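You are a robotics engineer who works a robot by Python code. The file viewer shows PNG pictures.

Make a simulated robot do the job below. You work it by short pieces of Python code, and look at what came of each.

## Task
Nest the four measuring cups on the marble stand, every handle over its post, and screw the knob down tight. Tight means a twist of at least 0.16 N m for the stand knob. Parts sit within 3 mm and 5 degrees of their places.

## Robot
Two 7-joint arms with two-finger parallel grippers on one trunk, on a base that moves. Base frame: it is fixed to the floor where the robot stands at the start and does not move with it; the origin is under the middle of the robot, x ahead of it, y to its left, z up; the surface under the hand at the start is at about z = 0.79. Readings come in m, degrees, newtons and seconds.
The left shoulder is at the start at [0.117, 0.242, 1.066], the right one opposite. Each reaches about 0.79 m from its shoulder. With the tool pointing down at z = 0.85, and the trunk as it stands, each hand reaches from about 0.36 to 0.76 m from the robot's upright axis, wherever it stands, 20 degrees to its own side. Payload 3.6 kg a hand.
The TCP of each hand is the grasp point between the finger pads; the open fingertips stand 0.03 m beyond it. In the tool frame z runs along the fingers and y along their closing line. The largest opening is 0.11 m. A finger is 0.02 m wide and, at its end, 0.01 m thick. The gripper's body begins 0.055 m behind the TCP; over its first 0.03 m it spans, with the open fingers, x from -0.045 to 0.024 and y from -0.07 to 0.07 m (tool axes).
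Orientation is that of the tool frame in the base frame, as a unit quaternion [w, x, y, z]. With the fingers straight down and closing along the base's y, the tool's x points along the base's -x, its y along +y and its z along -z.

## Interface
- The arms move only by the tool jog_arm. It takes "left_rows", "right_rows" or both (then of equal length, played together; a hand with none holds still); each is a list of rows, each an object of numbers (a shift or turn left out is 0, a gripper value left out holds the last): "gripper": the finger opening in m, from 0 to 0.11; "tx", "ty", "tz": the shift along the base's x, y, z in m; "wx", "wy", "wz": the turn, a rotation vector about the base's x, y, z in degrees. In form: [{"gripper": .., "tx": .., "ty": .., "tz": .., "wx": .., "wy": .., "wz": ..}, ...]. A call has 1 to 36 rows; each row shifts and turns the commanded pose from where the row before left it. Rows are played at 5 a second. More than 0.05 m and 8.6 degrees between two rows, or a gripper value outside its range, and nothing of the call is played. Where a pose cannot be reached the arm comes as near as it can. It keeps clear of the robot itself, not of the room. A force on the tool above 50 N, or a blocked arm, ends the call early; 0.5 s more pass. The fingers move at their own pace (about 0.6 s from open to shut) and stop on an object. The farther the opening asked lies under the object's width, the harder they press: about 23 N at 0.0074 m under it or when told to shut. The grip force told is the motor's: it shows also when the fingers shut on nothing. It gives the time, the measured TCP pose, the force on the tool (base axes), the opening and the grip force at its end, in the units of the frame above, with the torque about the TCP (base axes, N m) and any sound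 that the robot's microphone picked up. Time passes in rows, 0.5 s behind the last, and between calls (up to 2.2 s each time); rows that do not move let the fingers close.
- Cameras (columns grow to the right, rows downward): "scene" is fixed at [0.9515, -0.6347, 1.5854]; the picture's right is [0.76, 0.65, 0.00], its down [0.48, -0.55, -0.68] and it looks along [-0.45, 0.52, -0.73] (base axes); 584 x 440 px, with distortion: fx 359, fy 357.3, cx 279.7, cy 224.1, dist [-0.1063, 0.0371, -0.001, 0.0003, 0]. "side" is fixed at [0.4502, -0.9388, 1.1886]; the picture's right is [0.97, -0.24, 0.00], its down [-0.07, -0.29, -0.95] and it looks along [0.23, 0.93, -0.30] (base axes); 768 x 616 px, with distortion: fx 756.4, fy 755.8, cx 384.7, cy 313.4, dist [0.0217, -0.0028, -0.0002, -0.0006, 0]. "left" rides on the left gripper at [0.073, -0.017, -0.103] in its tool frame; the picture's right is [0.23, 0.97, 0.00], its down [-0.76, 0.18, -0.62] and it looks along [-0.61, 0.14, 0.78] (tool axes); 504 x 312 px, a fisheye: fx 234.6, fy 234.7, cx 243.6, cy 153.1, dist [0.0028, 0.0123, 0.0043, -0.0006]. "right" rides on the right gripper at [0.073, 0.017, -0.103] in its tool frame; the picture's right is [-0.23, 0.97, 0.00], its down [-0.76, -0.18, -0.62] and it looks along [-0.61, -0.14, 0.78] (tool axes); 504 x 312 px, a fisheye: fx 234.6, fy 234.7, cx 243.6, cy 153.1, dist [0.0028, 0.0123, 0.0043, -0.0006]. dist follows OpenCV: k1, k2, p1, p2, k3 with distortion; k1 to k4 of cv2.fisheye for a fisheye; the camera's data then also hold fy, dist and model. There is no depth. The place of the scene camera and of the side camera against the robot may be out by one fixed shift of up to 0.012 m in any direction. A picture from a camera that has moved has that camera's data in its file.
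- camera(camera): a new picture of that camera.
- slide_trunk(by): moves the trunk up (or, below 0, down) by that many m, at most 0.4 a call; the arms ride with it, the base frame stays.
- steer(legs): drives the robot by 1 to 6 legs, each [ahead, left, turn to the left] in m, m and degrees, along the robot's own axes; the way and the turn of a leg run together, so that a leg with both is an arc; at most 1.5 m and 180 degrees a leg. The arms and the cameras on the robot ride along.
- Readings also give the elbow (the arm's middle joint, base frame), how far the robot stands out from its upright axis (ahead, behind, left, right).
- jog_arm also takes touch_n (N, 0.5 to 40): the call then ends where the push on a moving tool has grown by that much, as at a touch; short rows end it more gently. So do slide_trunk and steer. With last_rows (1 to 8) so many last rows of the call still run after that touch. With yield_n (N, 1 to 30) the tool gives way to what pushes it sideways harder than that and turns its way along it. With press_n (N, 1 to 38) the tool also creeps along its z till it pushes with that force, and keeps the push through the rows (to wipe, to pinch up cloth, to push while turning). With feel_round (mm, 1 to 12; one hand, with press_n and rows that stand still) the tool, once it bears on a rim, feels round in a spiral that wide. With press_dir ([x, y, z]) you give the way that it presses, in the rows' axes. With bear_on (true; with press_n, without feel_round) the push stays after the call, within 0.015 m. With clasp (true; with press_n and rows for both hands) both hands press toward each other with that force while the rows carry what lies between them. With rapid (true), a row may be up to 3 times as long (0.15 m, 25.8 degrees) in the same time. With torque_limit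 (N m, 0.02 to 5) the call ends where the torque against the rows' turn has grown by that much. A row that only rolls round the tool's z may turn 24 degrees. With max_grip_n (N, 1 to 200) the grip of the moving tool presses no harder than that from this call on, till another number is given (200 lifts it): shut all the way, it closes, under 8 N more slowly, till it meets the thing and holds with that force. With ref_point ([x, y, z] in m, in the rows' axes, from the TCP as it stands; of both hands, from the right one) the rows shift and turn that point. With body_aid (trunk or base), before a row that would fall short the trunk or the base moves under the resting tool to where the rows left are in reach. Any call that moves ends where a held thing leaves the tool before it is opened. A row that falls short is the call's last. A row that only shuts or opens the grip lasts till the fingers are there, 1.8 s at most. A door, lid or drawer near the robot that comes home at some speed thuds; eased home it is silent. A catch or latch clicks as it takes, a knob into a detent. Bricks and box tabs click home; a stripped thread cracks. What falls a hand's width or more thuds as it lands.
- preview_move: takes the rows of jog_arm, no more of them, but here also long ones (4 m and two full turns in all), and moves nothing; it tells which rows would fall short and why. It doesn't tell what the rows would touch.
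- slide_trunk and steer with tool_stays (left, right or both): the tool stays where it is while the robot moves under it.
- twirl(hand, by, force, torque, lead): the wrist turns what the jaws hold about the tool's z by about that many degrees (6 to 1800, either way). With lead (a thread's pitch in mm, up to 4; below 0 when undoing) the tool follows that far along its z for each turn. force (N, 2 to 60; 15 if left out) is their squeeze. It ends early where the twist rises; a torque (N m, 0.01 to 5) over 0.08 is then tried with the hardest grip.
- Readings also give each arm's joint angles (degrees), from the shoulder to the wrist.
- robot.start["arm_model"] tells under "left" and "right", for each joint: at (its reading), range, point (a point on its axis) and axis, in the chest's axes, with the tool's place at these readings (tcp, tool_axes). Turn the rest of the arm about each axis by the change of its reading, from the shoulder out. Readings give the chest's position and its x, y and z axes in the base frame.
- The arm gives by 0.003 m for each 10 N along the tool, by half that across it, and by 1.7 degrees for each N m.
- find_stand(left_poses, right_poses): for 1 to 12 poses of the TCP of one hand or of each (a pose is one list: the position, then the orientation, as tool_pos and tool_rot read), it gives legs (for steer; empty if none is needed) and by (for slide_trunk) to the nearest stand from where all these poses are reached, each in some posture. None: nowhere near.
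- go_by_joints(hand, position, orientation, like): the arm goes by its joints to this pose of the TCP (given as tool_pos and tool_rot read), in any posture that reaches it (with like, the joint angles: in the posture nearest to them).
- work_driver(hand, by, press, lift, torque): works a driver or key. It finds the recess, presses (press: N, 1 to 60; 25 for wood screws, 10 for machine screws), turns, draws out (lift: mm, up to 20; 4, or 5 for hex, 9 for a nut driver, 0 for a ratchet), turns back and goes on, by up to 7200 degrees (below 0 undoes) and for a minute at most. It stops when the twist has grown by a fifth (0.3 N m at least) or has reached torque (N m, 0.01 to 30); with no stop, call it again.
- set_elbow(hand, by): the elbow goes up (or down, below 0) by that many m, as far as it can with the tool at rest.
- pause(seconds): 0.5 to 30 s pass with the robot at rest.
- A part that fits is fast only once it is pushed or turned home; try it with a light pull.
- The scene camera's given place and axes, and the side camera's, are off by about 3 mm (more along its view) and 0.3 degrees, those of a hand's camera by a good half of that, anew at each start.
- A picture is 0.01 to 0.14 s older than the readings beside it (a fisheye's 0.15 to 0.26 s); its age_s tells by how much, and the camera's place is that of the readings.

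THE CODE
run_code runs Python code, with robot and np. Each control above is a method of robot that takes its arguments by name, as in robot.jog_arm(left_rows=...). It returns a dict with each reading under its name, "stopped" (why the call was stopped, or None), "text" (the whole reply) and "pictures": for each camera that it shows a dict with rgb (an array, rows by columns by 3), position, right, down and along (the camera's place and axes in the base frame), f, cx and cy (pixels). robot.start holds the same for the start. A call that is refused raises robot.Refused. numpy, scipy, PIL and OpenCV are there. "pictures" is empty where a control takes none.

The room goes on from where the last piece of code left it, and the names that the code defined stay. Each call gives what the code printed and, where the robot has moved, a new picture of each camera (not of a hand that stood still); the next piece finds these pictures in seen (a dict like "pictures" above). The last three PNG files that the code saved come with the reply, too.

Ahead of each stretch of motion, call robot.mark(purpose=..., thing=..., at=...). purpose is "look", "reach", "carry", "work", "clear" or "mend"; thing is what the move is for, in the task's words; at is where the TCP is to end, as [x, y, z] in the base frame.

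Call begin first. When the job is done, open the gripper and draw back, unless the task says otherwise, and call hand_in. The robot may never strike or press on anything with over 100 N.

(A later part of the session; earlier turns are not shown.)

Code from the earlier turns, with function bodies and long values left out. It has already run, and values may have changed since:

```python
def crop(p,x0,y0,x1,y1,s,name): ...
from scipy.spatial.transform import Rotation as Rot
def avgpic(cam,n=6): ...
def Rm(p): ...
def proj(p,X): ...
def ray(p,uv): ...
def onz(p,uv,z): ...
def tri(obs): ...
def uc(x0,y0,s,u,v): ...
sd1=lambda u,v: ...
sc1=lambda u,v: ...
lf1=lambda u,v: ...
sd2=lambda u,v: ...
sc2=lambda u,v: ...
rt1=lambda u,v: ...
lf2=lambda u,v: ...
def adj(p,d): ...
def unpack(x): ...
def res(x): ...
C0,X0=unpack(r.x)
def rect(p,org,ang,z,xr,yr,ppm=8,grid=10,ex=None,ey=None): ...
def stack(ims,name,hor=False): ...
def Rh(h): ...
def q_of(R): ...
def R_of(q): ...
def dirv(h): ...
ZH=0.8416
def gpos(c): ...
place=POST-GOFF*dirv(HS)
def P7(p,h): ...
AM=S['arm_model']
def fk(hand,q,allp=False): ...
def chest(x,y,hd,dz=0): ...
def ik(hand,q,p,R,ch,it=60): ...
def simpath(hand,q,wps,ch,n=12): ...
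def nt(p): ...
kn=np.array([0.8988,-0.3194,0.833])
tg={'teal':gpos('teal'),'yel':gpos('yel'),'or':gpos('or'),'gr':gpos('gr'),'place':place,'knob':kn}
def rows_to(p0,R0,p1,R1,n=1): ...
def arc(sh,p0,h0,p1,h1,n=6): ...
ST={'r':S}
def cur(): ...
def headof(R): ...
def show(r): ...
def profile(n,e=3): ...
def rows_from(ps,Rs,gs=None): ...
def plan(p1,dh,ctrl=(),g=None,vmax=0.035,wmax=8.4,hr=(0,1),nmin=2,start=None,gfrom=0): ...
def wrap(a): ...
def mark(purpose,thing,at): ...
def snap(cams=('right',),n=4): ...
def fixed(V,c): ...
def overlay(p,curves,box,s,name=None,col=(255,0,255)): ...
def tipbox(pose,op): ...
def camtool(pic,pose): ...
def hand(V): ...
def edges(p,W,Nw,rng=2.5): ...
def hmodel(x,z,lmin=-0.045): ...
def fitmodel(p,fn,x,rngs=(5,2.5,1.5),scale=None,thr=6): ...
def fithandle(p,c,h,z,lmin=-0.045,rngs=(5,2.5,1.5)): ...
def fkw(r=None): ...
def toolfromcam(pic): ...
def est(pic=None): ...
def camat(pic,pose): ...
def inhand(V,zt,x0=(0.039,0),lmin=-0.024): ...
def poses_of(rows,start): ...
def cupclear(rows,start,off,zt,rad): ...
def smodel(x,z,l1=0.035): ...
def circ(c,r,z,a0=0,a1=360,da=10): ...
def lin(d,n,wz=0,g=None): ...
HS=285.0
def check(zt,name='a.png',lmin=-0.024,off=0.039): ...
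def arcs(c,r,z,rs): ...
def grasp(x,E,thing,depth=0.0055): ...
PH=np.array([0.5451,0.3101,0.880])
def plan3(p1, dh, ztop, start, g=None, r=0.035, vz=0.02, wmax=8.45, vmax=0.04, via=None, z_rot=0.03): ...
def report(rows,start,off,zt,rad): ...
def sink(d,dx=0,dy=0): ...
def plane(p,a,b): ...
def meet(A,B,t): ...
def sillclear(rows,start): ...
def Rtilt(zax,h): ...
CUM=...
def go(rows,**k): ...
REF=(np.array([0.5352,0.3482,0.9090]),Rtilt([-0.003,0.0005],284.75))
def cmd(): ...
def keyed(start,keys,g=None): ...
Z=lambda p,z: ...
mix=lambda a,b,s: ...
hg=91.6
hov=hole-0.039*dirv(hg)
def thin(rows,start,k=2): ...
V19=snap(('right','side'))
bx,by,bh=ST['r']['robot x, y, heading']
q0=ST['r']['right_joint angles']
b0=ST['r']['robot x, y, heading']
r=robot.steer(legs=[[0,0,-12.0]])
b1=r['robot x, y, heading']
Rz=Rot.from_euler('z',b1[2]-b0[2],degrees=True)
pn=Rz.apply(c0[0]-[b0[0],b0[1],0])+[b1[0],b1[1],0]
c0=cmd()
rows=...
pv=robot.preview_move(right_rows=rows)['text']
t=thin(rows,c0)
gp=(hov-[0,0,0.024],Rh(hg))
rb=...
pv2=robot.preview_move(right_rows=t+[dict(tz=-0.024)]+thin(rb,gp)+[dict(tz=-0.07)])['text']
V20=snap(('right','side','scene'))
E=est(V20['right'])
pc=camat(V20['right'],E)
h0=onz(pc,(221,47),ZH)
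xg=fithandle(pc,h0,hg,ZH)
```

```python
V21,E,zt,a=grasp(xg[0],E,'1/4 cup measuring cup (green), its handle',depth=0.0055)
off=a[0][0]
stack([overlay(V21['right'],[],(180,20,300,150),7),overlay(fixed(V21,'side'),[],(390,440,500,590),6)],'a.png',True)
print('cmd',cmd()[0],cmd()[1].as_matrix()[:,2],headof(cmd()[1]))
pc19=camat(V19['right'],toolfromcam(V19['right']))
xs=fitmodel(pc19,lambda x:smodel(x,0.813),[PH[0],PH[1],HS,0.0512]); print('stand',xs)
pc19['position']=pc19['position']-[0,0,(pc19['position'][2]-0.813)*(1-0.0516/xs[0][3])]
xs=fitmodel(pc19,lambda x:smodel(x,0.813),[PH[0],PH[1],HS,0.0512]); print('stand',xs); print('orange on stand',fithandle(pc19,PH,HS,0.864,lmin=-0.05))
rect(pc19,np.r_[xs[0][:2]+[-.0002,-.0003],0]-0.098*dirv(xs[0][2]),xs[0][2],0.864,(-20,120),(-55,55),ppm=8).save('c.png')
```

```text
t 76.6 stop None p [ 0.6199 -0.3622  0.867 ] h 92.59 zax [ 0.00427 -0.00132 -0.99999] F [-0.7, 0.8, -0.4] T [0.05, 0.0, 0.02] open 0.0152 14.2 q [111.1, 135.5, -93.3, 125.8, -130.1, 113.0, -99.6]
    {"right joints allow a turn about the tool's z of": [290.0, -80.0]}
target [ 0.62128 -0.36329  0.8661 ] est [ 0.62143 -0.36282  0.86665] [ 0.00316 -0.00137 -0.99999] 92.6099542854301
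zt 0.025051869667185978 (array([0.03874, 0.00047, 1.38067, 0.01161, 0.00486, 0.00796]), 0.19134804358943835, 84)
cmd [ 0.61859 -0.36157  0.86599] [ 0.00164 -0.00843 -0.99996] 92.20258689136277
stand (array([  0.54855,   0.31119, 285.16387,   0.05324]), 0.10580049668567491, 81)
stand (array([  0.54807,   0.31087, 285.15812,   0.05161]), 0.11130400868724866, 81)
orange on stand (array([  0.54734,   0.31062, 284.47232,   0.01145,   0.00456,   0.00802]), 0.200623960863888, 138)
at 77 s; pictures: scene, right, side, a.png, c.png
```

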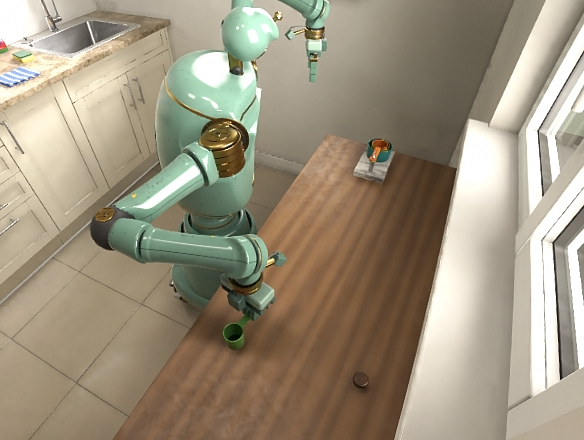

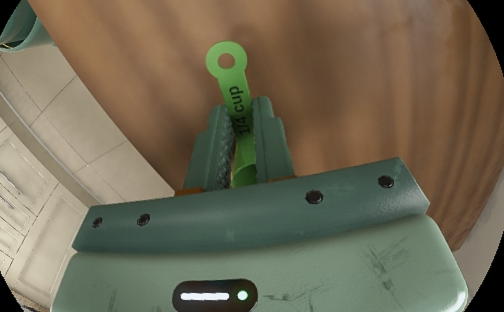

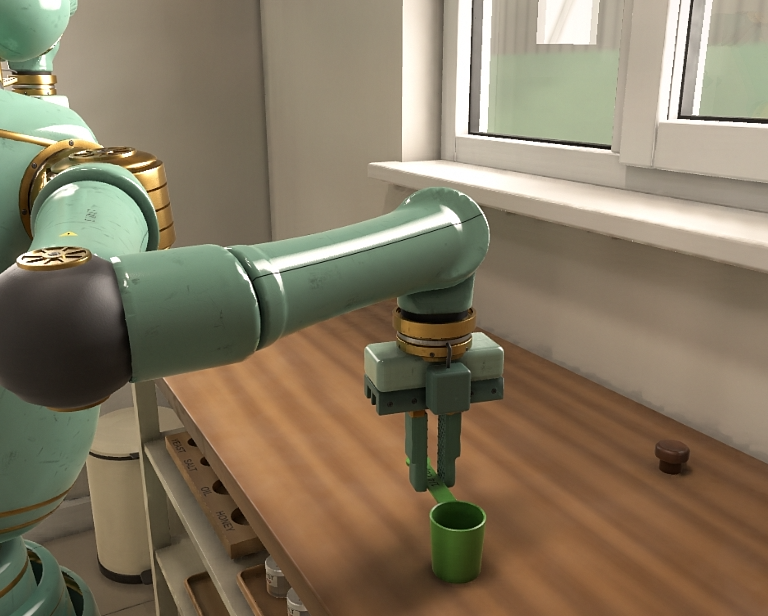

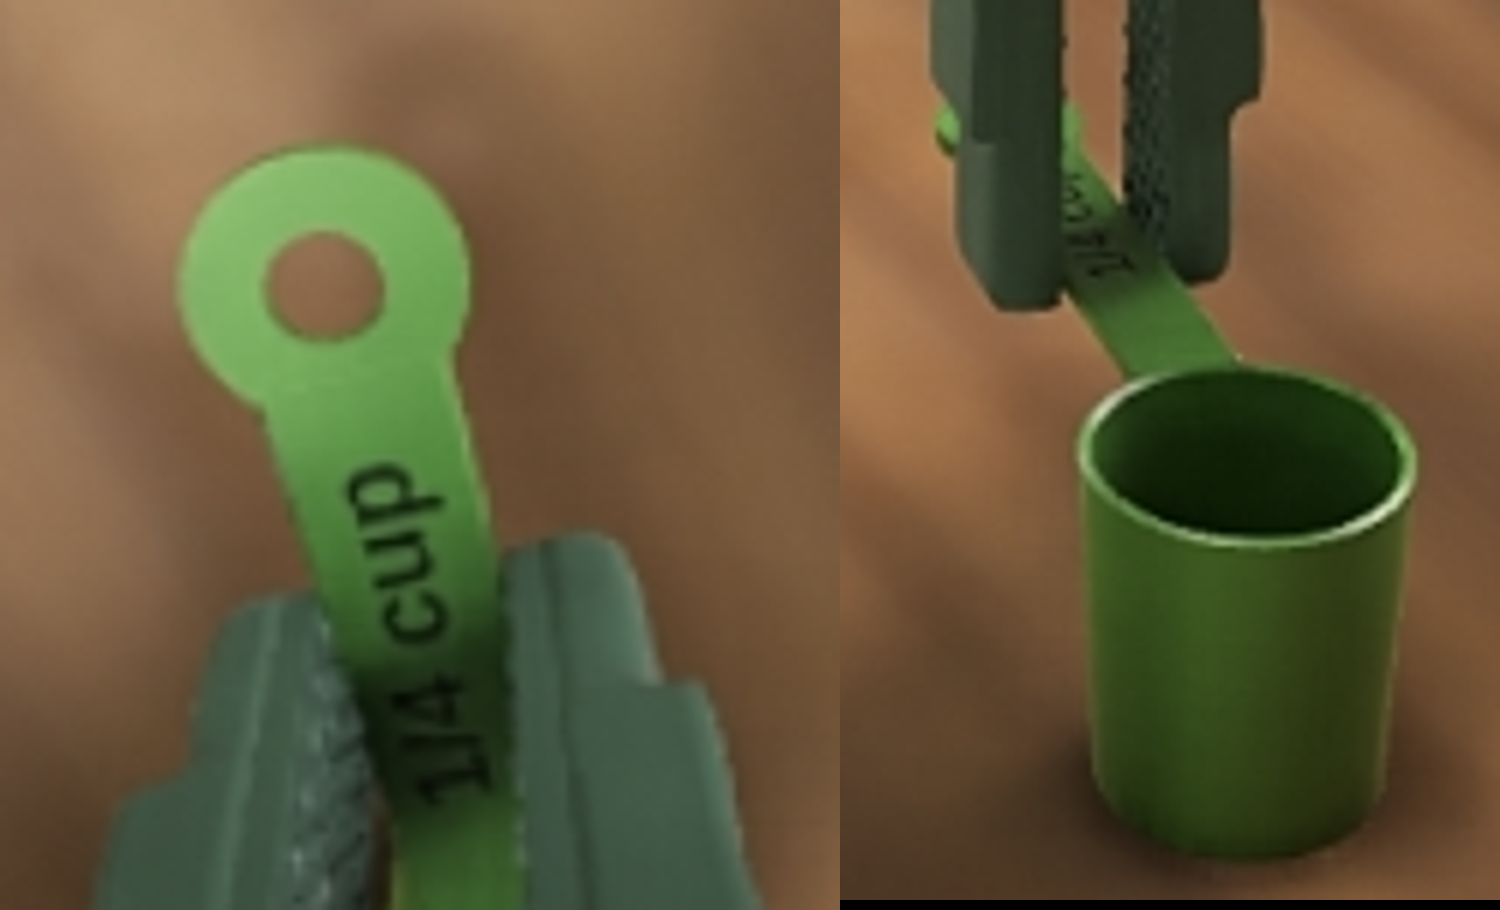

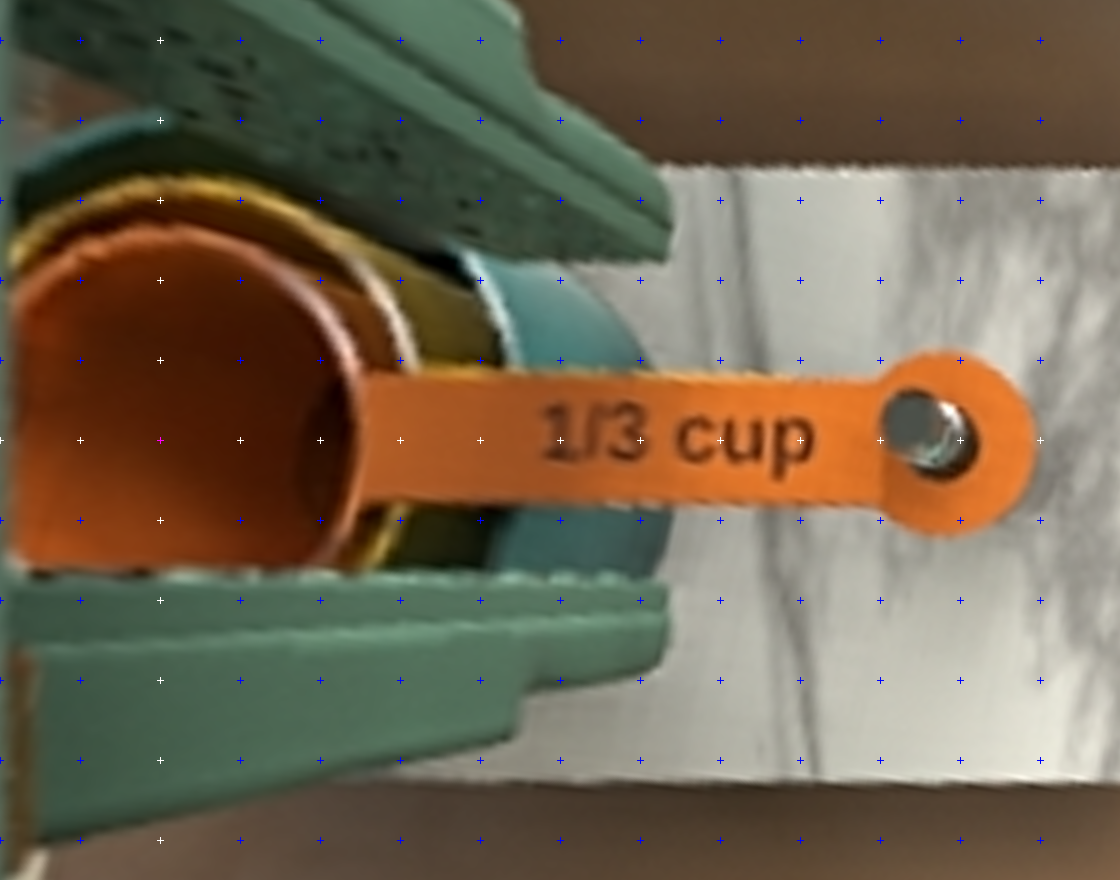

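```python
zt=0.0245; V=snap(); a=inhand(V,zt); print(a); off=a[0][0]; E=est()
hv=PH-off*dirv(HS); p0=E[0]; h0=headof(E[1]); h1=-75.8
rows=keyed(E,[(2,p0+[0.001,0.002,0.018],h0-1),(5,np.array([0.652,-0.305,0.92]),h0-20),(11,np.array([0.69,-0.10,0.95]),h0-67),(17,np.array([0.655,0.12,0.968]),h0-114),(22,Z(hv+[0.035,-0.05,0],0.972),h1+14),(25,Z(hv,0.963),h1),(28,Z(hv,0.9455),h1)])
report(rows[15:],poses_of(rows,E)[14],off,zt,0.024)
pv=robot.preview_move(right_rows=rows)['text']; print(pv)
if pv.startswith('every'):
    mark('carry','1/4 cup measuring cup (green)',Z(hv,0.895))
    go(rows)
```

```text
(array([0.0389 , 0.0004 , 1.355  , 0.01154, 0.00484, 0.00792]), 0.1906201521029569, 84)
rows 28 max step 0.0435 8.81
[0.664 0.084 0.966] -13 bottom z 0.891  to post 0.197  to centre 0.319  cam n 0.743
[0.655 0.12  0.968] -21 bottom z 0.892  to post 0.153  to centre 0.275  cam n 0.734
[0.643 0.158 0.969] -30 bottom z 0.894  to post 0.107  to centre 0.229  cam n 0.721
[0.625 0.198 0.97 ] -39 bottom z 0.895  to post 0.059  to centre 0.180  cam n 0.701
[0.606 0.237 0.971] -47 bottom z 0.896  to post 0.012  to centre 0.133  cam n 0.678
[0.586 0.271 0.972] -55 bottom z 0.896  to post -0.012  to centre 0.091  cam n 0.654
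[0.57  0.298 0.972] -62 bottom z 0.896  to post 0.016  to centre 0.059  cam n 0.634
[0.555 0.32  0.971] -68 bottom z 0.895  to post 0.042  to centre 0.032  cam n 0.614
[0.541 0.34  0.967] -73 bottom z 0.892  to post 0.065  to centre 0.010  cam n 0.596
[0.535 0.348 0.963] -76 bottom z 0.887  to post 0.074  to centre 0.001  cam n 0.588
[0.535 0.348 0.957] -76 bottom z 0.881  to post 0.074  to centre 0.001  cam n 0.588
[0.535 0.348 0.949] -76 bottom z 0.874  to post 0.074  to centre 0.001  cam n 0.588
[0.535 0.348 0.946] -76 bottom z 0.870  to post 0.074  to centre 0.001  cam n 0.588
every row is in reach
Traceback (most recent call last):
  File "code43", line 9, in <module>
    go(rows)
    ~~^^^^^^
  File "code33", line 9, in go
    r=robot.jog_arm(right_rows=rows,**k); show(r); CUM['p'],CUM['R']=poses_of(rows,(CUM['p'],CUM['R']))[-1]; return r
Refused: row 19 steps farther than a row can; nothing moved
at 77 s; pictures: scene, side
```

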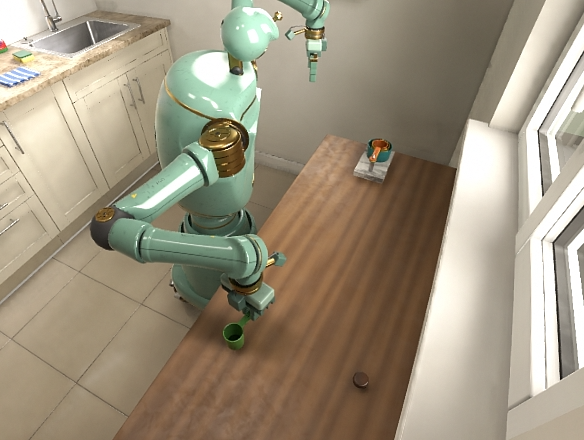

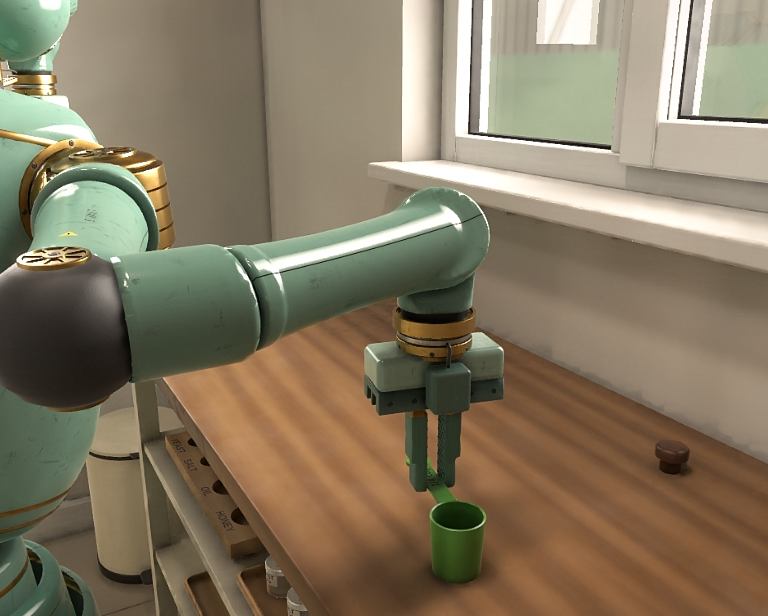

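```python
rows=keyed(E,[(2,p0+[0.001,0.002,0.018],h0-1),(5,np.array([0.65,-0.31,0.918]),h0-18),(12,np.array([0.69,-0.09,0.95]),h0-68),(18,np.array([0.655,0.12,0.968]),h0-112),(24,Z(hv+[0.03,-0.042,0],0.972),h1+13),(27,Z(hv,0.963),h1),(30,Z(hv,0.9455),h1)])
mark('carry','1/4 cup measuring cup (green)',Z(hv,0.895))
go(rows); show(robot.pause(seconds=0.5))
V22=check(zt,off=off)
```

```text
rows 30 max step 0.0384 7.84
t 82.9 stop None p [0.5346 0.3489 0.9454] h -75.94 zax [ 0.00088  0.00439 -0.99999] F [-0.2, 0.7, -0.2] T [0.02, -0.02, 0.0] open 0.0152 14.0 q [108.8, -3.0, -80.1, 59.8, -135.5, 123.8, 135.5]
    {"right joints allow a turn about the tool's z of": [50.0, -310.0]}
t 83.4 stop None p [0.5348 0.3486 0.9456] h -75.94 zax [ 0.00088  0.00439 -0.99999] F [0.3, 0.1, 0.6] T [-0.02, 0.0, 0.03] open 0.0152 14.7 q [108.8, -3.0, -80.1, 59.8, -135.5, 123.9, 135.4]
    {'left_mean force': [-0.3, -0.05, -0.17], 'right_mean force': [-0.2, 0.22, -0.34]}
tool [0.53569 0.34824 0.94603] [ 0.0021   0.00553 -0.99998] zh 0.9213461055161856
stand (array([  0.54627,   0.31114, 285.11861,   0.05197]), 0.10836351530759869, 81)
hole (array([  0.54559,   0.31024, 285.24157,   0.01149,   0.0046 ,   0.0078 ]), 0.19232057854656376, 84)
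post (array([0.54613, 0.31219]), 0.036117338835500355, 6)
post-hole mm: by stand [0.28332 0.40901] by top [0.53757 1.95335] dh -0.12295199774024468 1.105157578333774
at 83 s; pictures: scene, right, side, a.png
```

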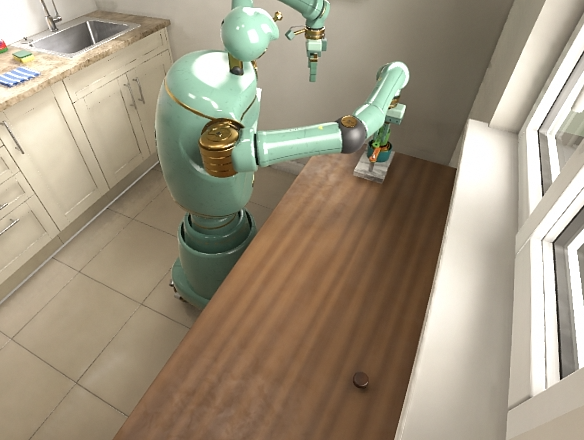

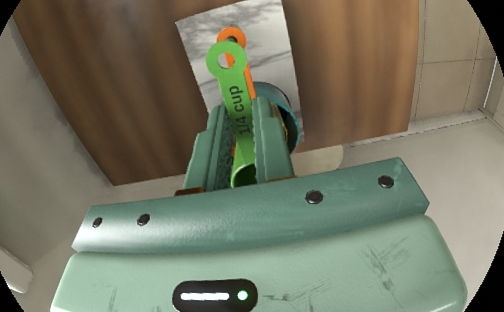

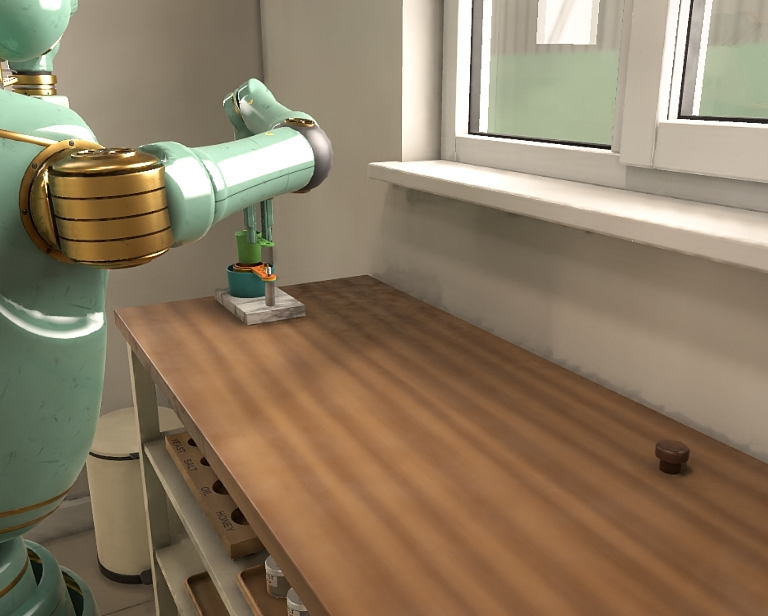

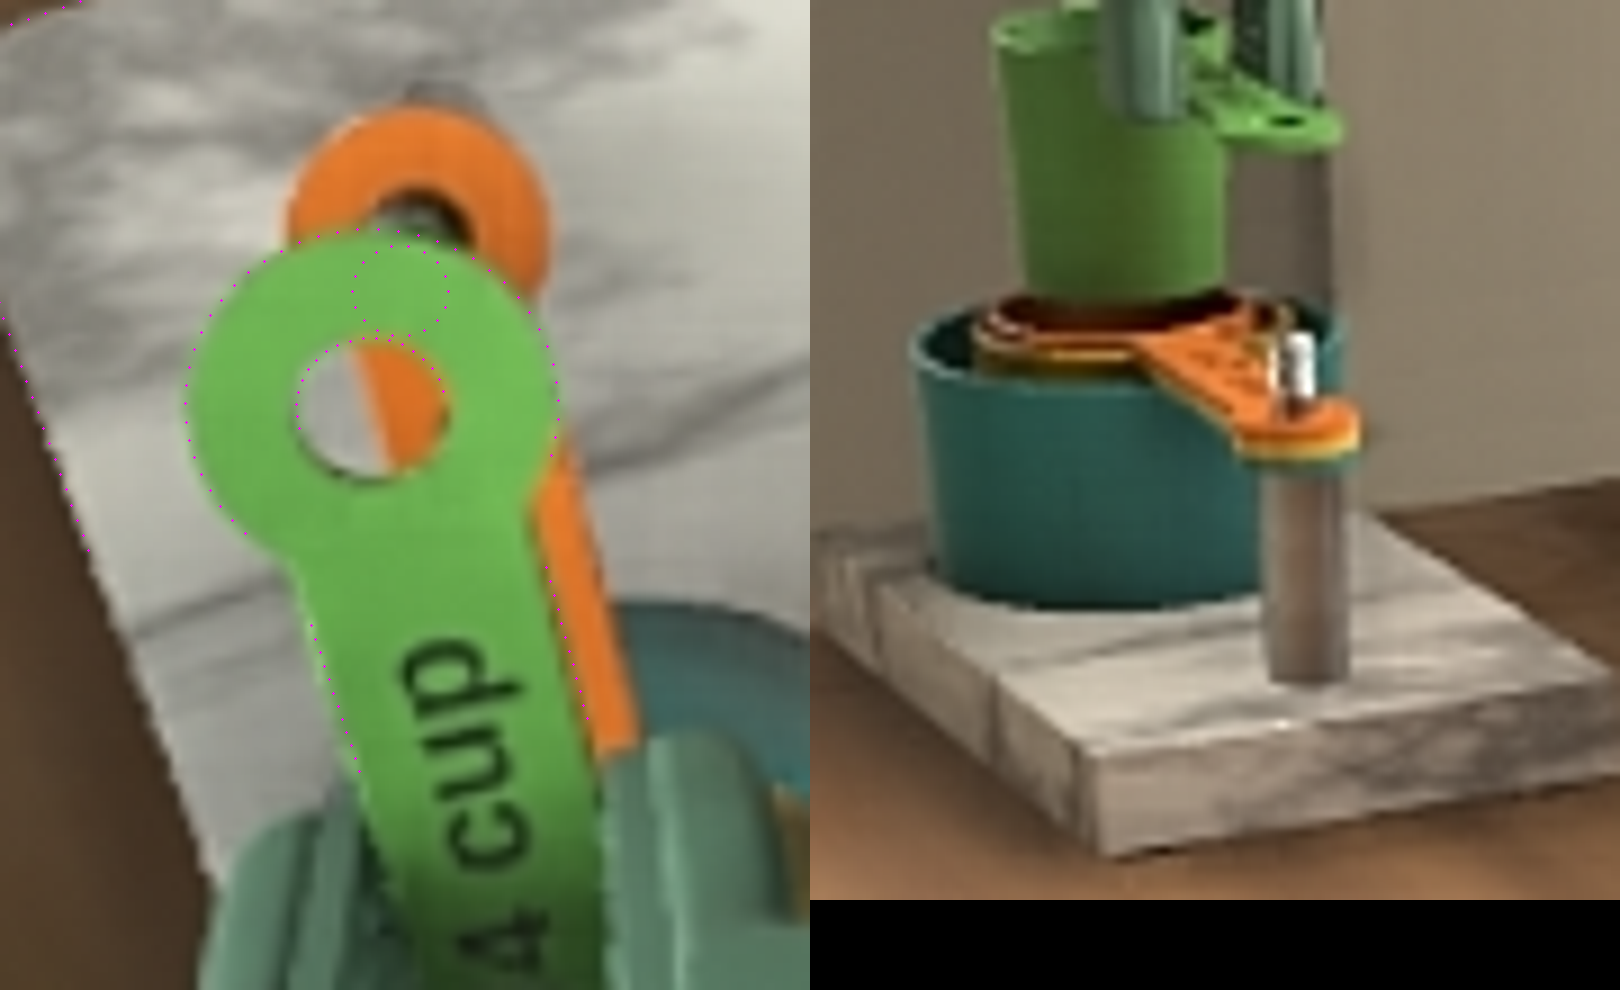

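```python
go(lin([0.0002,0.0005,-0.0366],9),touch_n=4)
V23=check(zt,off=off)
```

```text
t 85.7 stop None p [0.5348 0.3492 0.9096] h -75.94 zax [ 0.00088  0.00439 -0.99999] F [0.6, -0.9, 0.3] T [-0.01, 0.02, 0.03] open 0.0152 14.4 q [104.5, -2.6, -80.6, 61.1, -136.9, 120.2, 137.9]
    {"right joints allow a turn about the tool's z of": [40.0, -320.0]}
tool [0.53603 0.34875 0.90956] [ 0.00214  0.00591 -0.99998] zh 0.884856613325282
stand (array([  0.54574,   0.3106 , 285.22434,   0.0519 ]), 0.1911507058283999, 81)
hole (array([  0.54581,   0.3108 , 288.049  ,   0.01157,   0.00455,   0.00904]), 0.22790618010548103, 84)
post (array([0.54534, 0.31058]), 0.31404198717626286, 16)
post-hole mm: by stand [-0.47211 -0.70635] by top [-0.46475 -0.22182] dh -2.8246657979264 1.2190310882356243
at 86 s; pictures: scene, right, side, a.png
```

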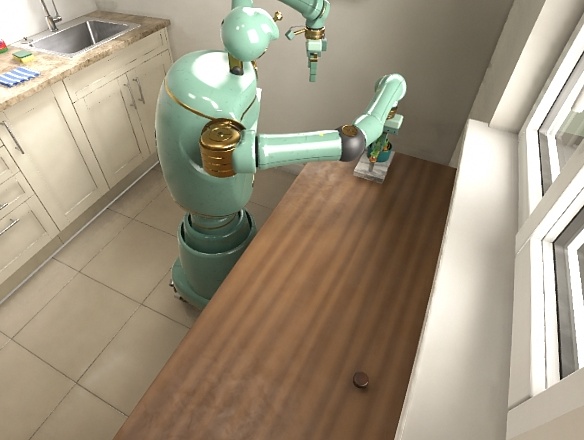

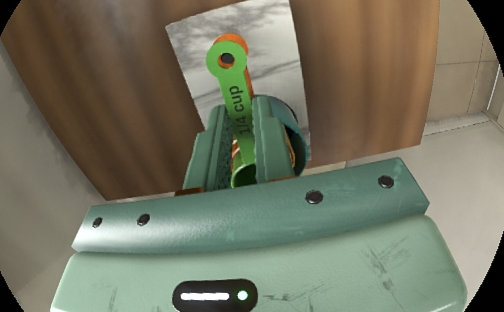

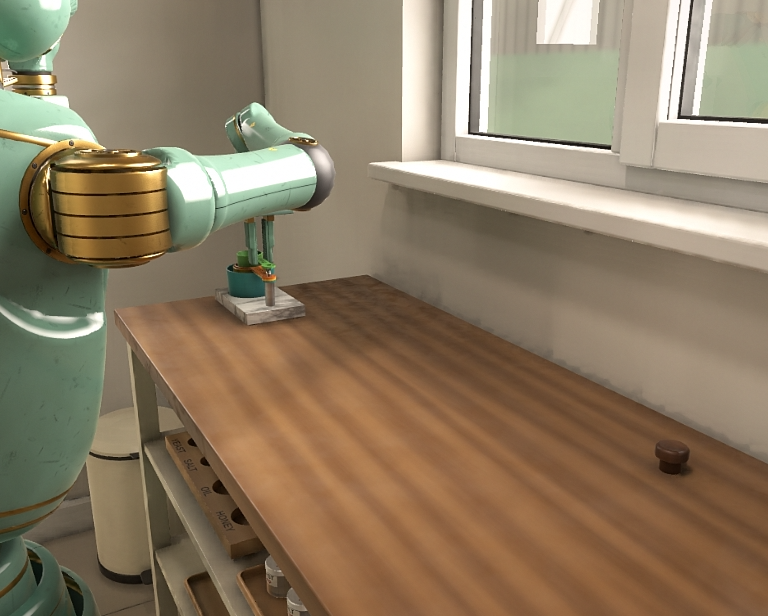

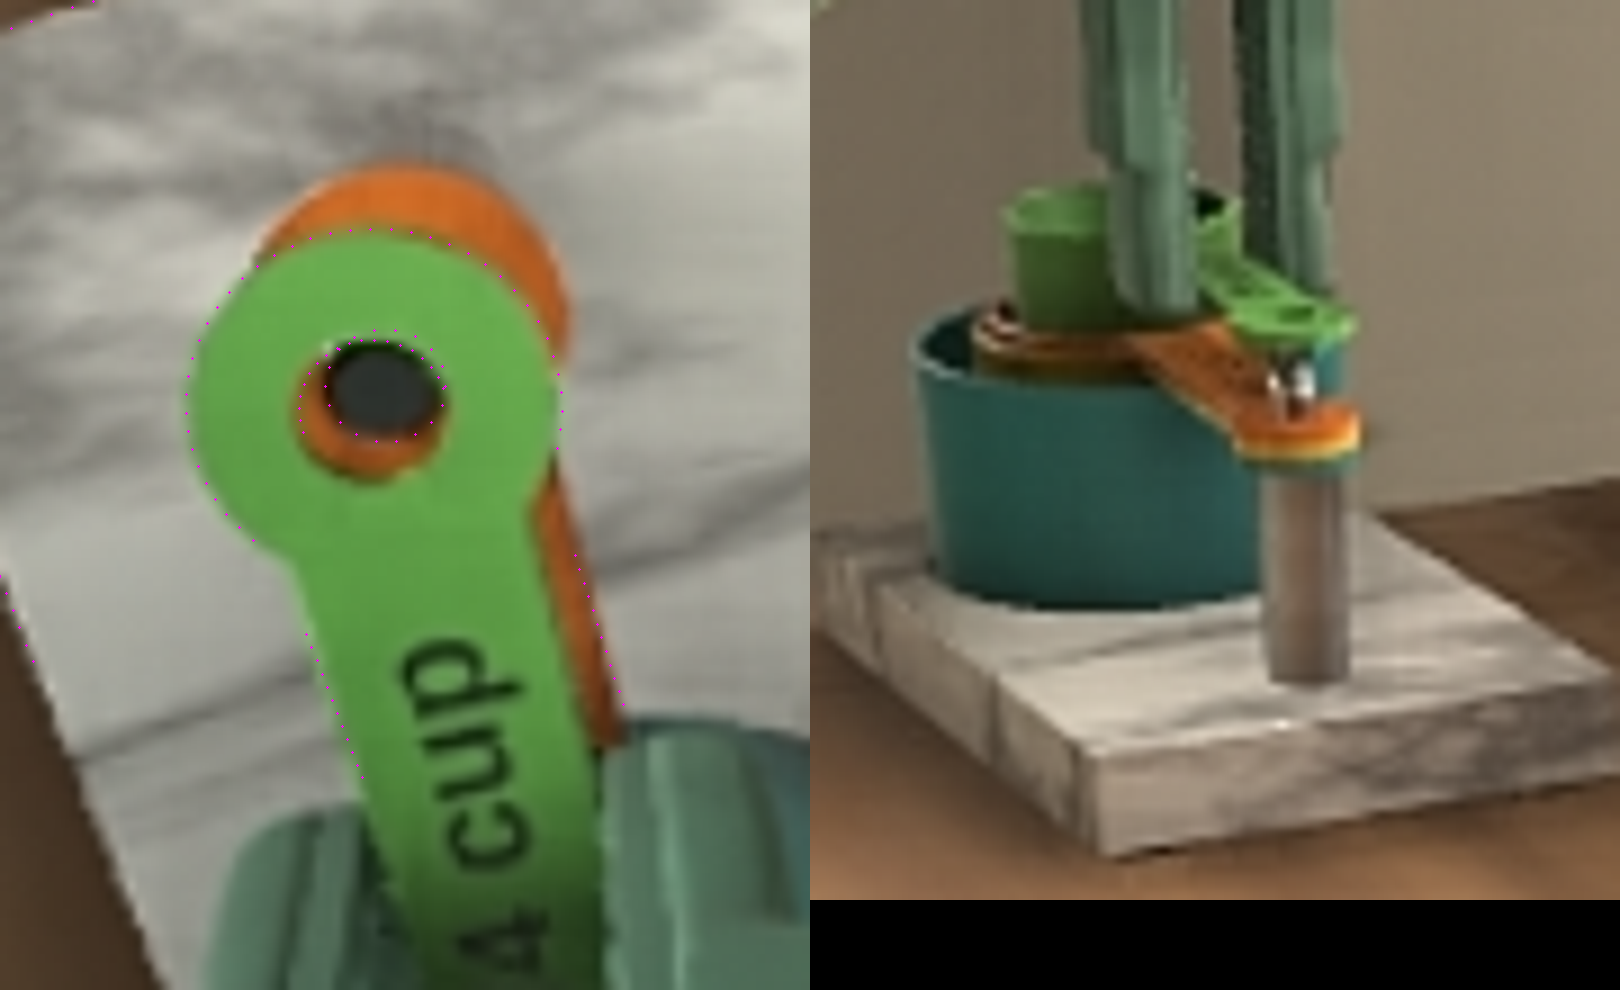

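```python
go(sink(0.0155,-0.0003,-0.0003),touch_n=4)
ALIGN=(cmd()[0].copy(),cmd()[1],off)
V24=check(zt,off=off)
```

```text
t 88.4 stop stopped in row 9 (right hand): the force on the tool changed by as much as was asked; the commanded pose now lies on the row's line, as far along as the tool got p [0.5349 0.3492 0.8957] h -75.94 zax [ 0.00088  0.00439 -0.99999] F [0.4, 0.2, -0.1] T [-0.04, 0.01, 0.01] open 0.0152 14.7 q [102.9, -2.5, -80.8, 61.4, -137.3, 118.9, 138.7]
    {"right joints allow a turn about the tool's z of": [40.0, -320.0], 'stopped in row 9 (right hand)': "the force on the tool changed by as much as was asked; the commanded pose now lies on the row's line, as far along as the tool got"}
tool [0.53566 0.34855 0.89544] [ 0.00145  0.00547 -0.99998] zh 0.8707517807124245
stand (array([  0.54571,   0.31103, 285.16352,   0.05202]), 0.10349334403119488, 81)
hole (array([  0.54513,   0.31062, 285.19732,   0.01175,   0.00447,   0.00827]), 0.19803317316518887, 84)
post (array([0.54567, 0.31098]), 0.19670678298858363, 16)
post-hole mm: by stand [ 0.1796  -0.08886] by top [0.54339 0.35825] dh -0.03379808360983816 1.199542762750923
at 88 s; pictures: scene, right, side, a.png
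```

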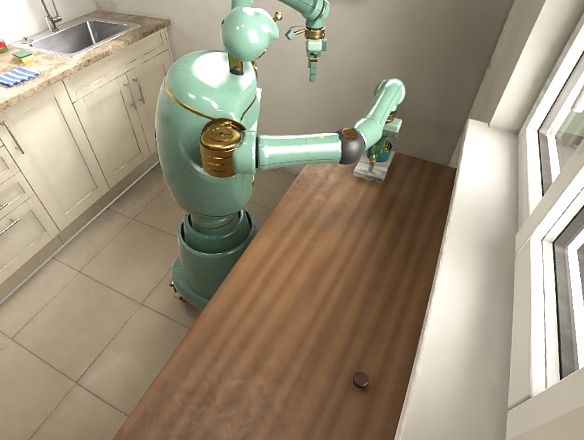

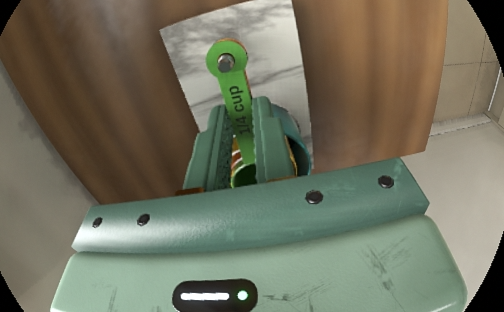

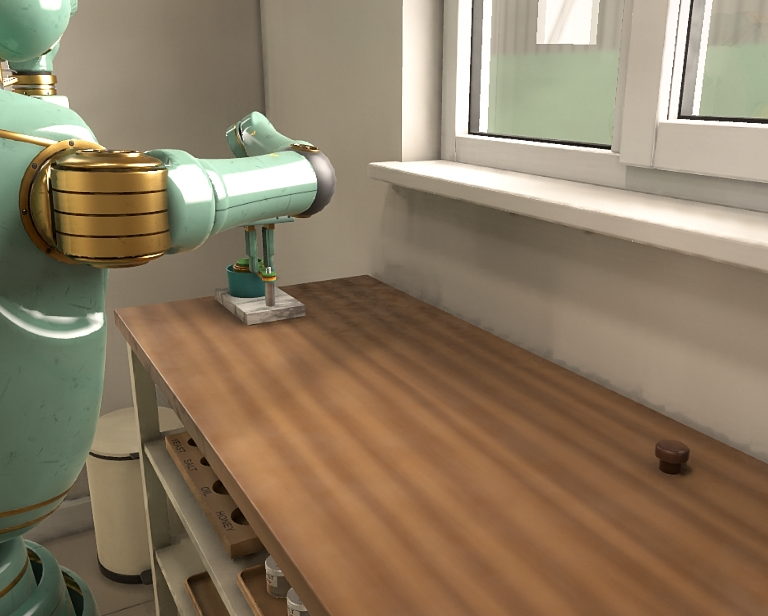

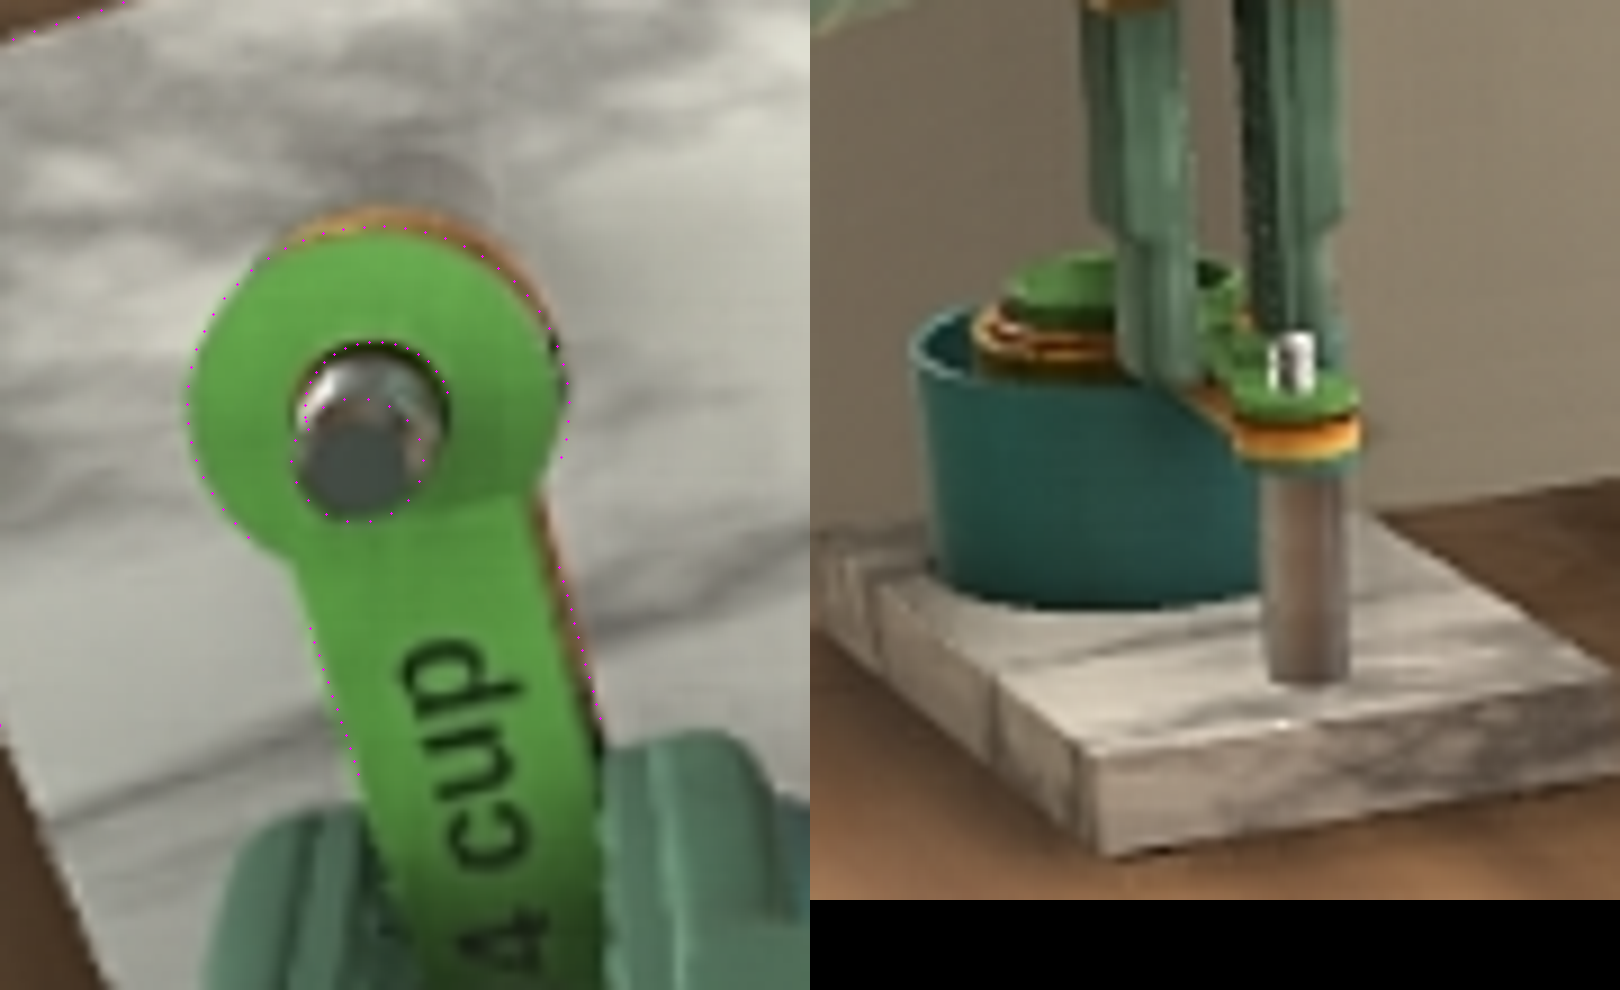

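```python
mark('clear','1/4 cup measuring cup (green)',est()[0]+[0,0,0.024])
go([dict(gripper=0.0185),dict(gripper=0.0185),dict(gripper=0.036),dict(tz=0.005,gripper=0.05),dict(tz=0.011),dict(tz=0.008)])
show(robot.pause(seconds=0.5))
V25=snap(('right','side','scene'))
E=est(V25['right']); pc25=camat(V25['right'],E)
xs=fitmodel(pc25,lambda x:smodel(x,0.813),[PH[0],PH[1],HS,0.0512]); print('stand',xs); print('green on stand',fithandle(pc25,PH,HS,0.867,lmin=-0.05))
stack([rect(pc25,np.r_[xs[0][:2]+[-.0002,-.0003],0]-0.098*dirv(xs[0][2]),xs[0][2],0.8665,(-30,120),(-55,55),ppm=7),overlay(fixed(V25,'side'),[],(215,240,305,325),9)],'a.png',True)
K=X0['knob_top']
def knobcurves(c,R1,R2,z0,z1,z2): return [circ(c,R1,z2)[0],circ(c,R1,z1)[0],circ(c,R2,z0)[0]]
stack([overlay(C0['side'],knobcurves(K,0.015,0.01,0.7925,0.8045,0.8155),(645,430,700,485),16),overlay(C0['scene'],knobcurves(K,0.015,0.01,0.7925,0.8045,0.8155),(345,365,377,397),24)],'b.png',True)
```

```text
t 90.3 stop None p [0.5352 0.3489 0.9179] h -76.03 zax [-0.00034  0.00281 -1.     ] F [0.0, 0.3, 0.0] T [0.01, 0.01, -0.02] open 0.0501 0.0 q [105.8, -2.5, -80.7, 60.9, -136.0, 121.1, 137.3]
    {"right joints allow a turn about the tool's z of": [40.0, -310.0]}
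t 90.8 stop None p [0.5352 0.3491 0.9178] h -76.03 zax [-0.00034  0.00281 -1.     ] F [-0.6, 0.5, 0.8] T [0.03, -0.02, 0.03] open 0.0501 0.1 q [105.8, -2.6, -80.7, 60.8, -136.1, 121.1, 137.3]
    {'left_mean force': [0.04, -0.15, 0.12], 'right_mean force': [0.15, 0.21, -0.25]}
stand (array([  0.54592,   0.31117, 285.11519,   0.05185]), 0.10742296035539432, 81)
green on stand (array([  0.54601,   0.3111 , 285.69795,   0.01225,   0.00379,   0.00811]), 0.4970513659498203, 138)
at 91 s; pictures: scene, right, side, a.png, b.png
```

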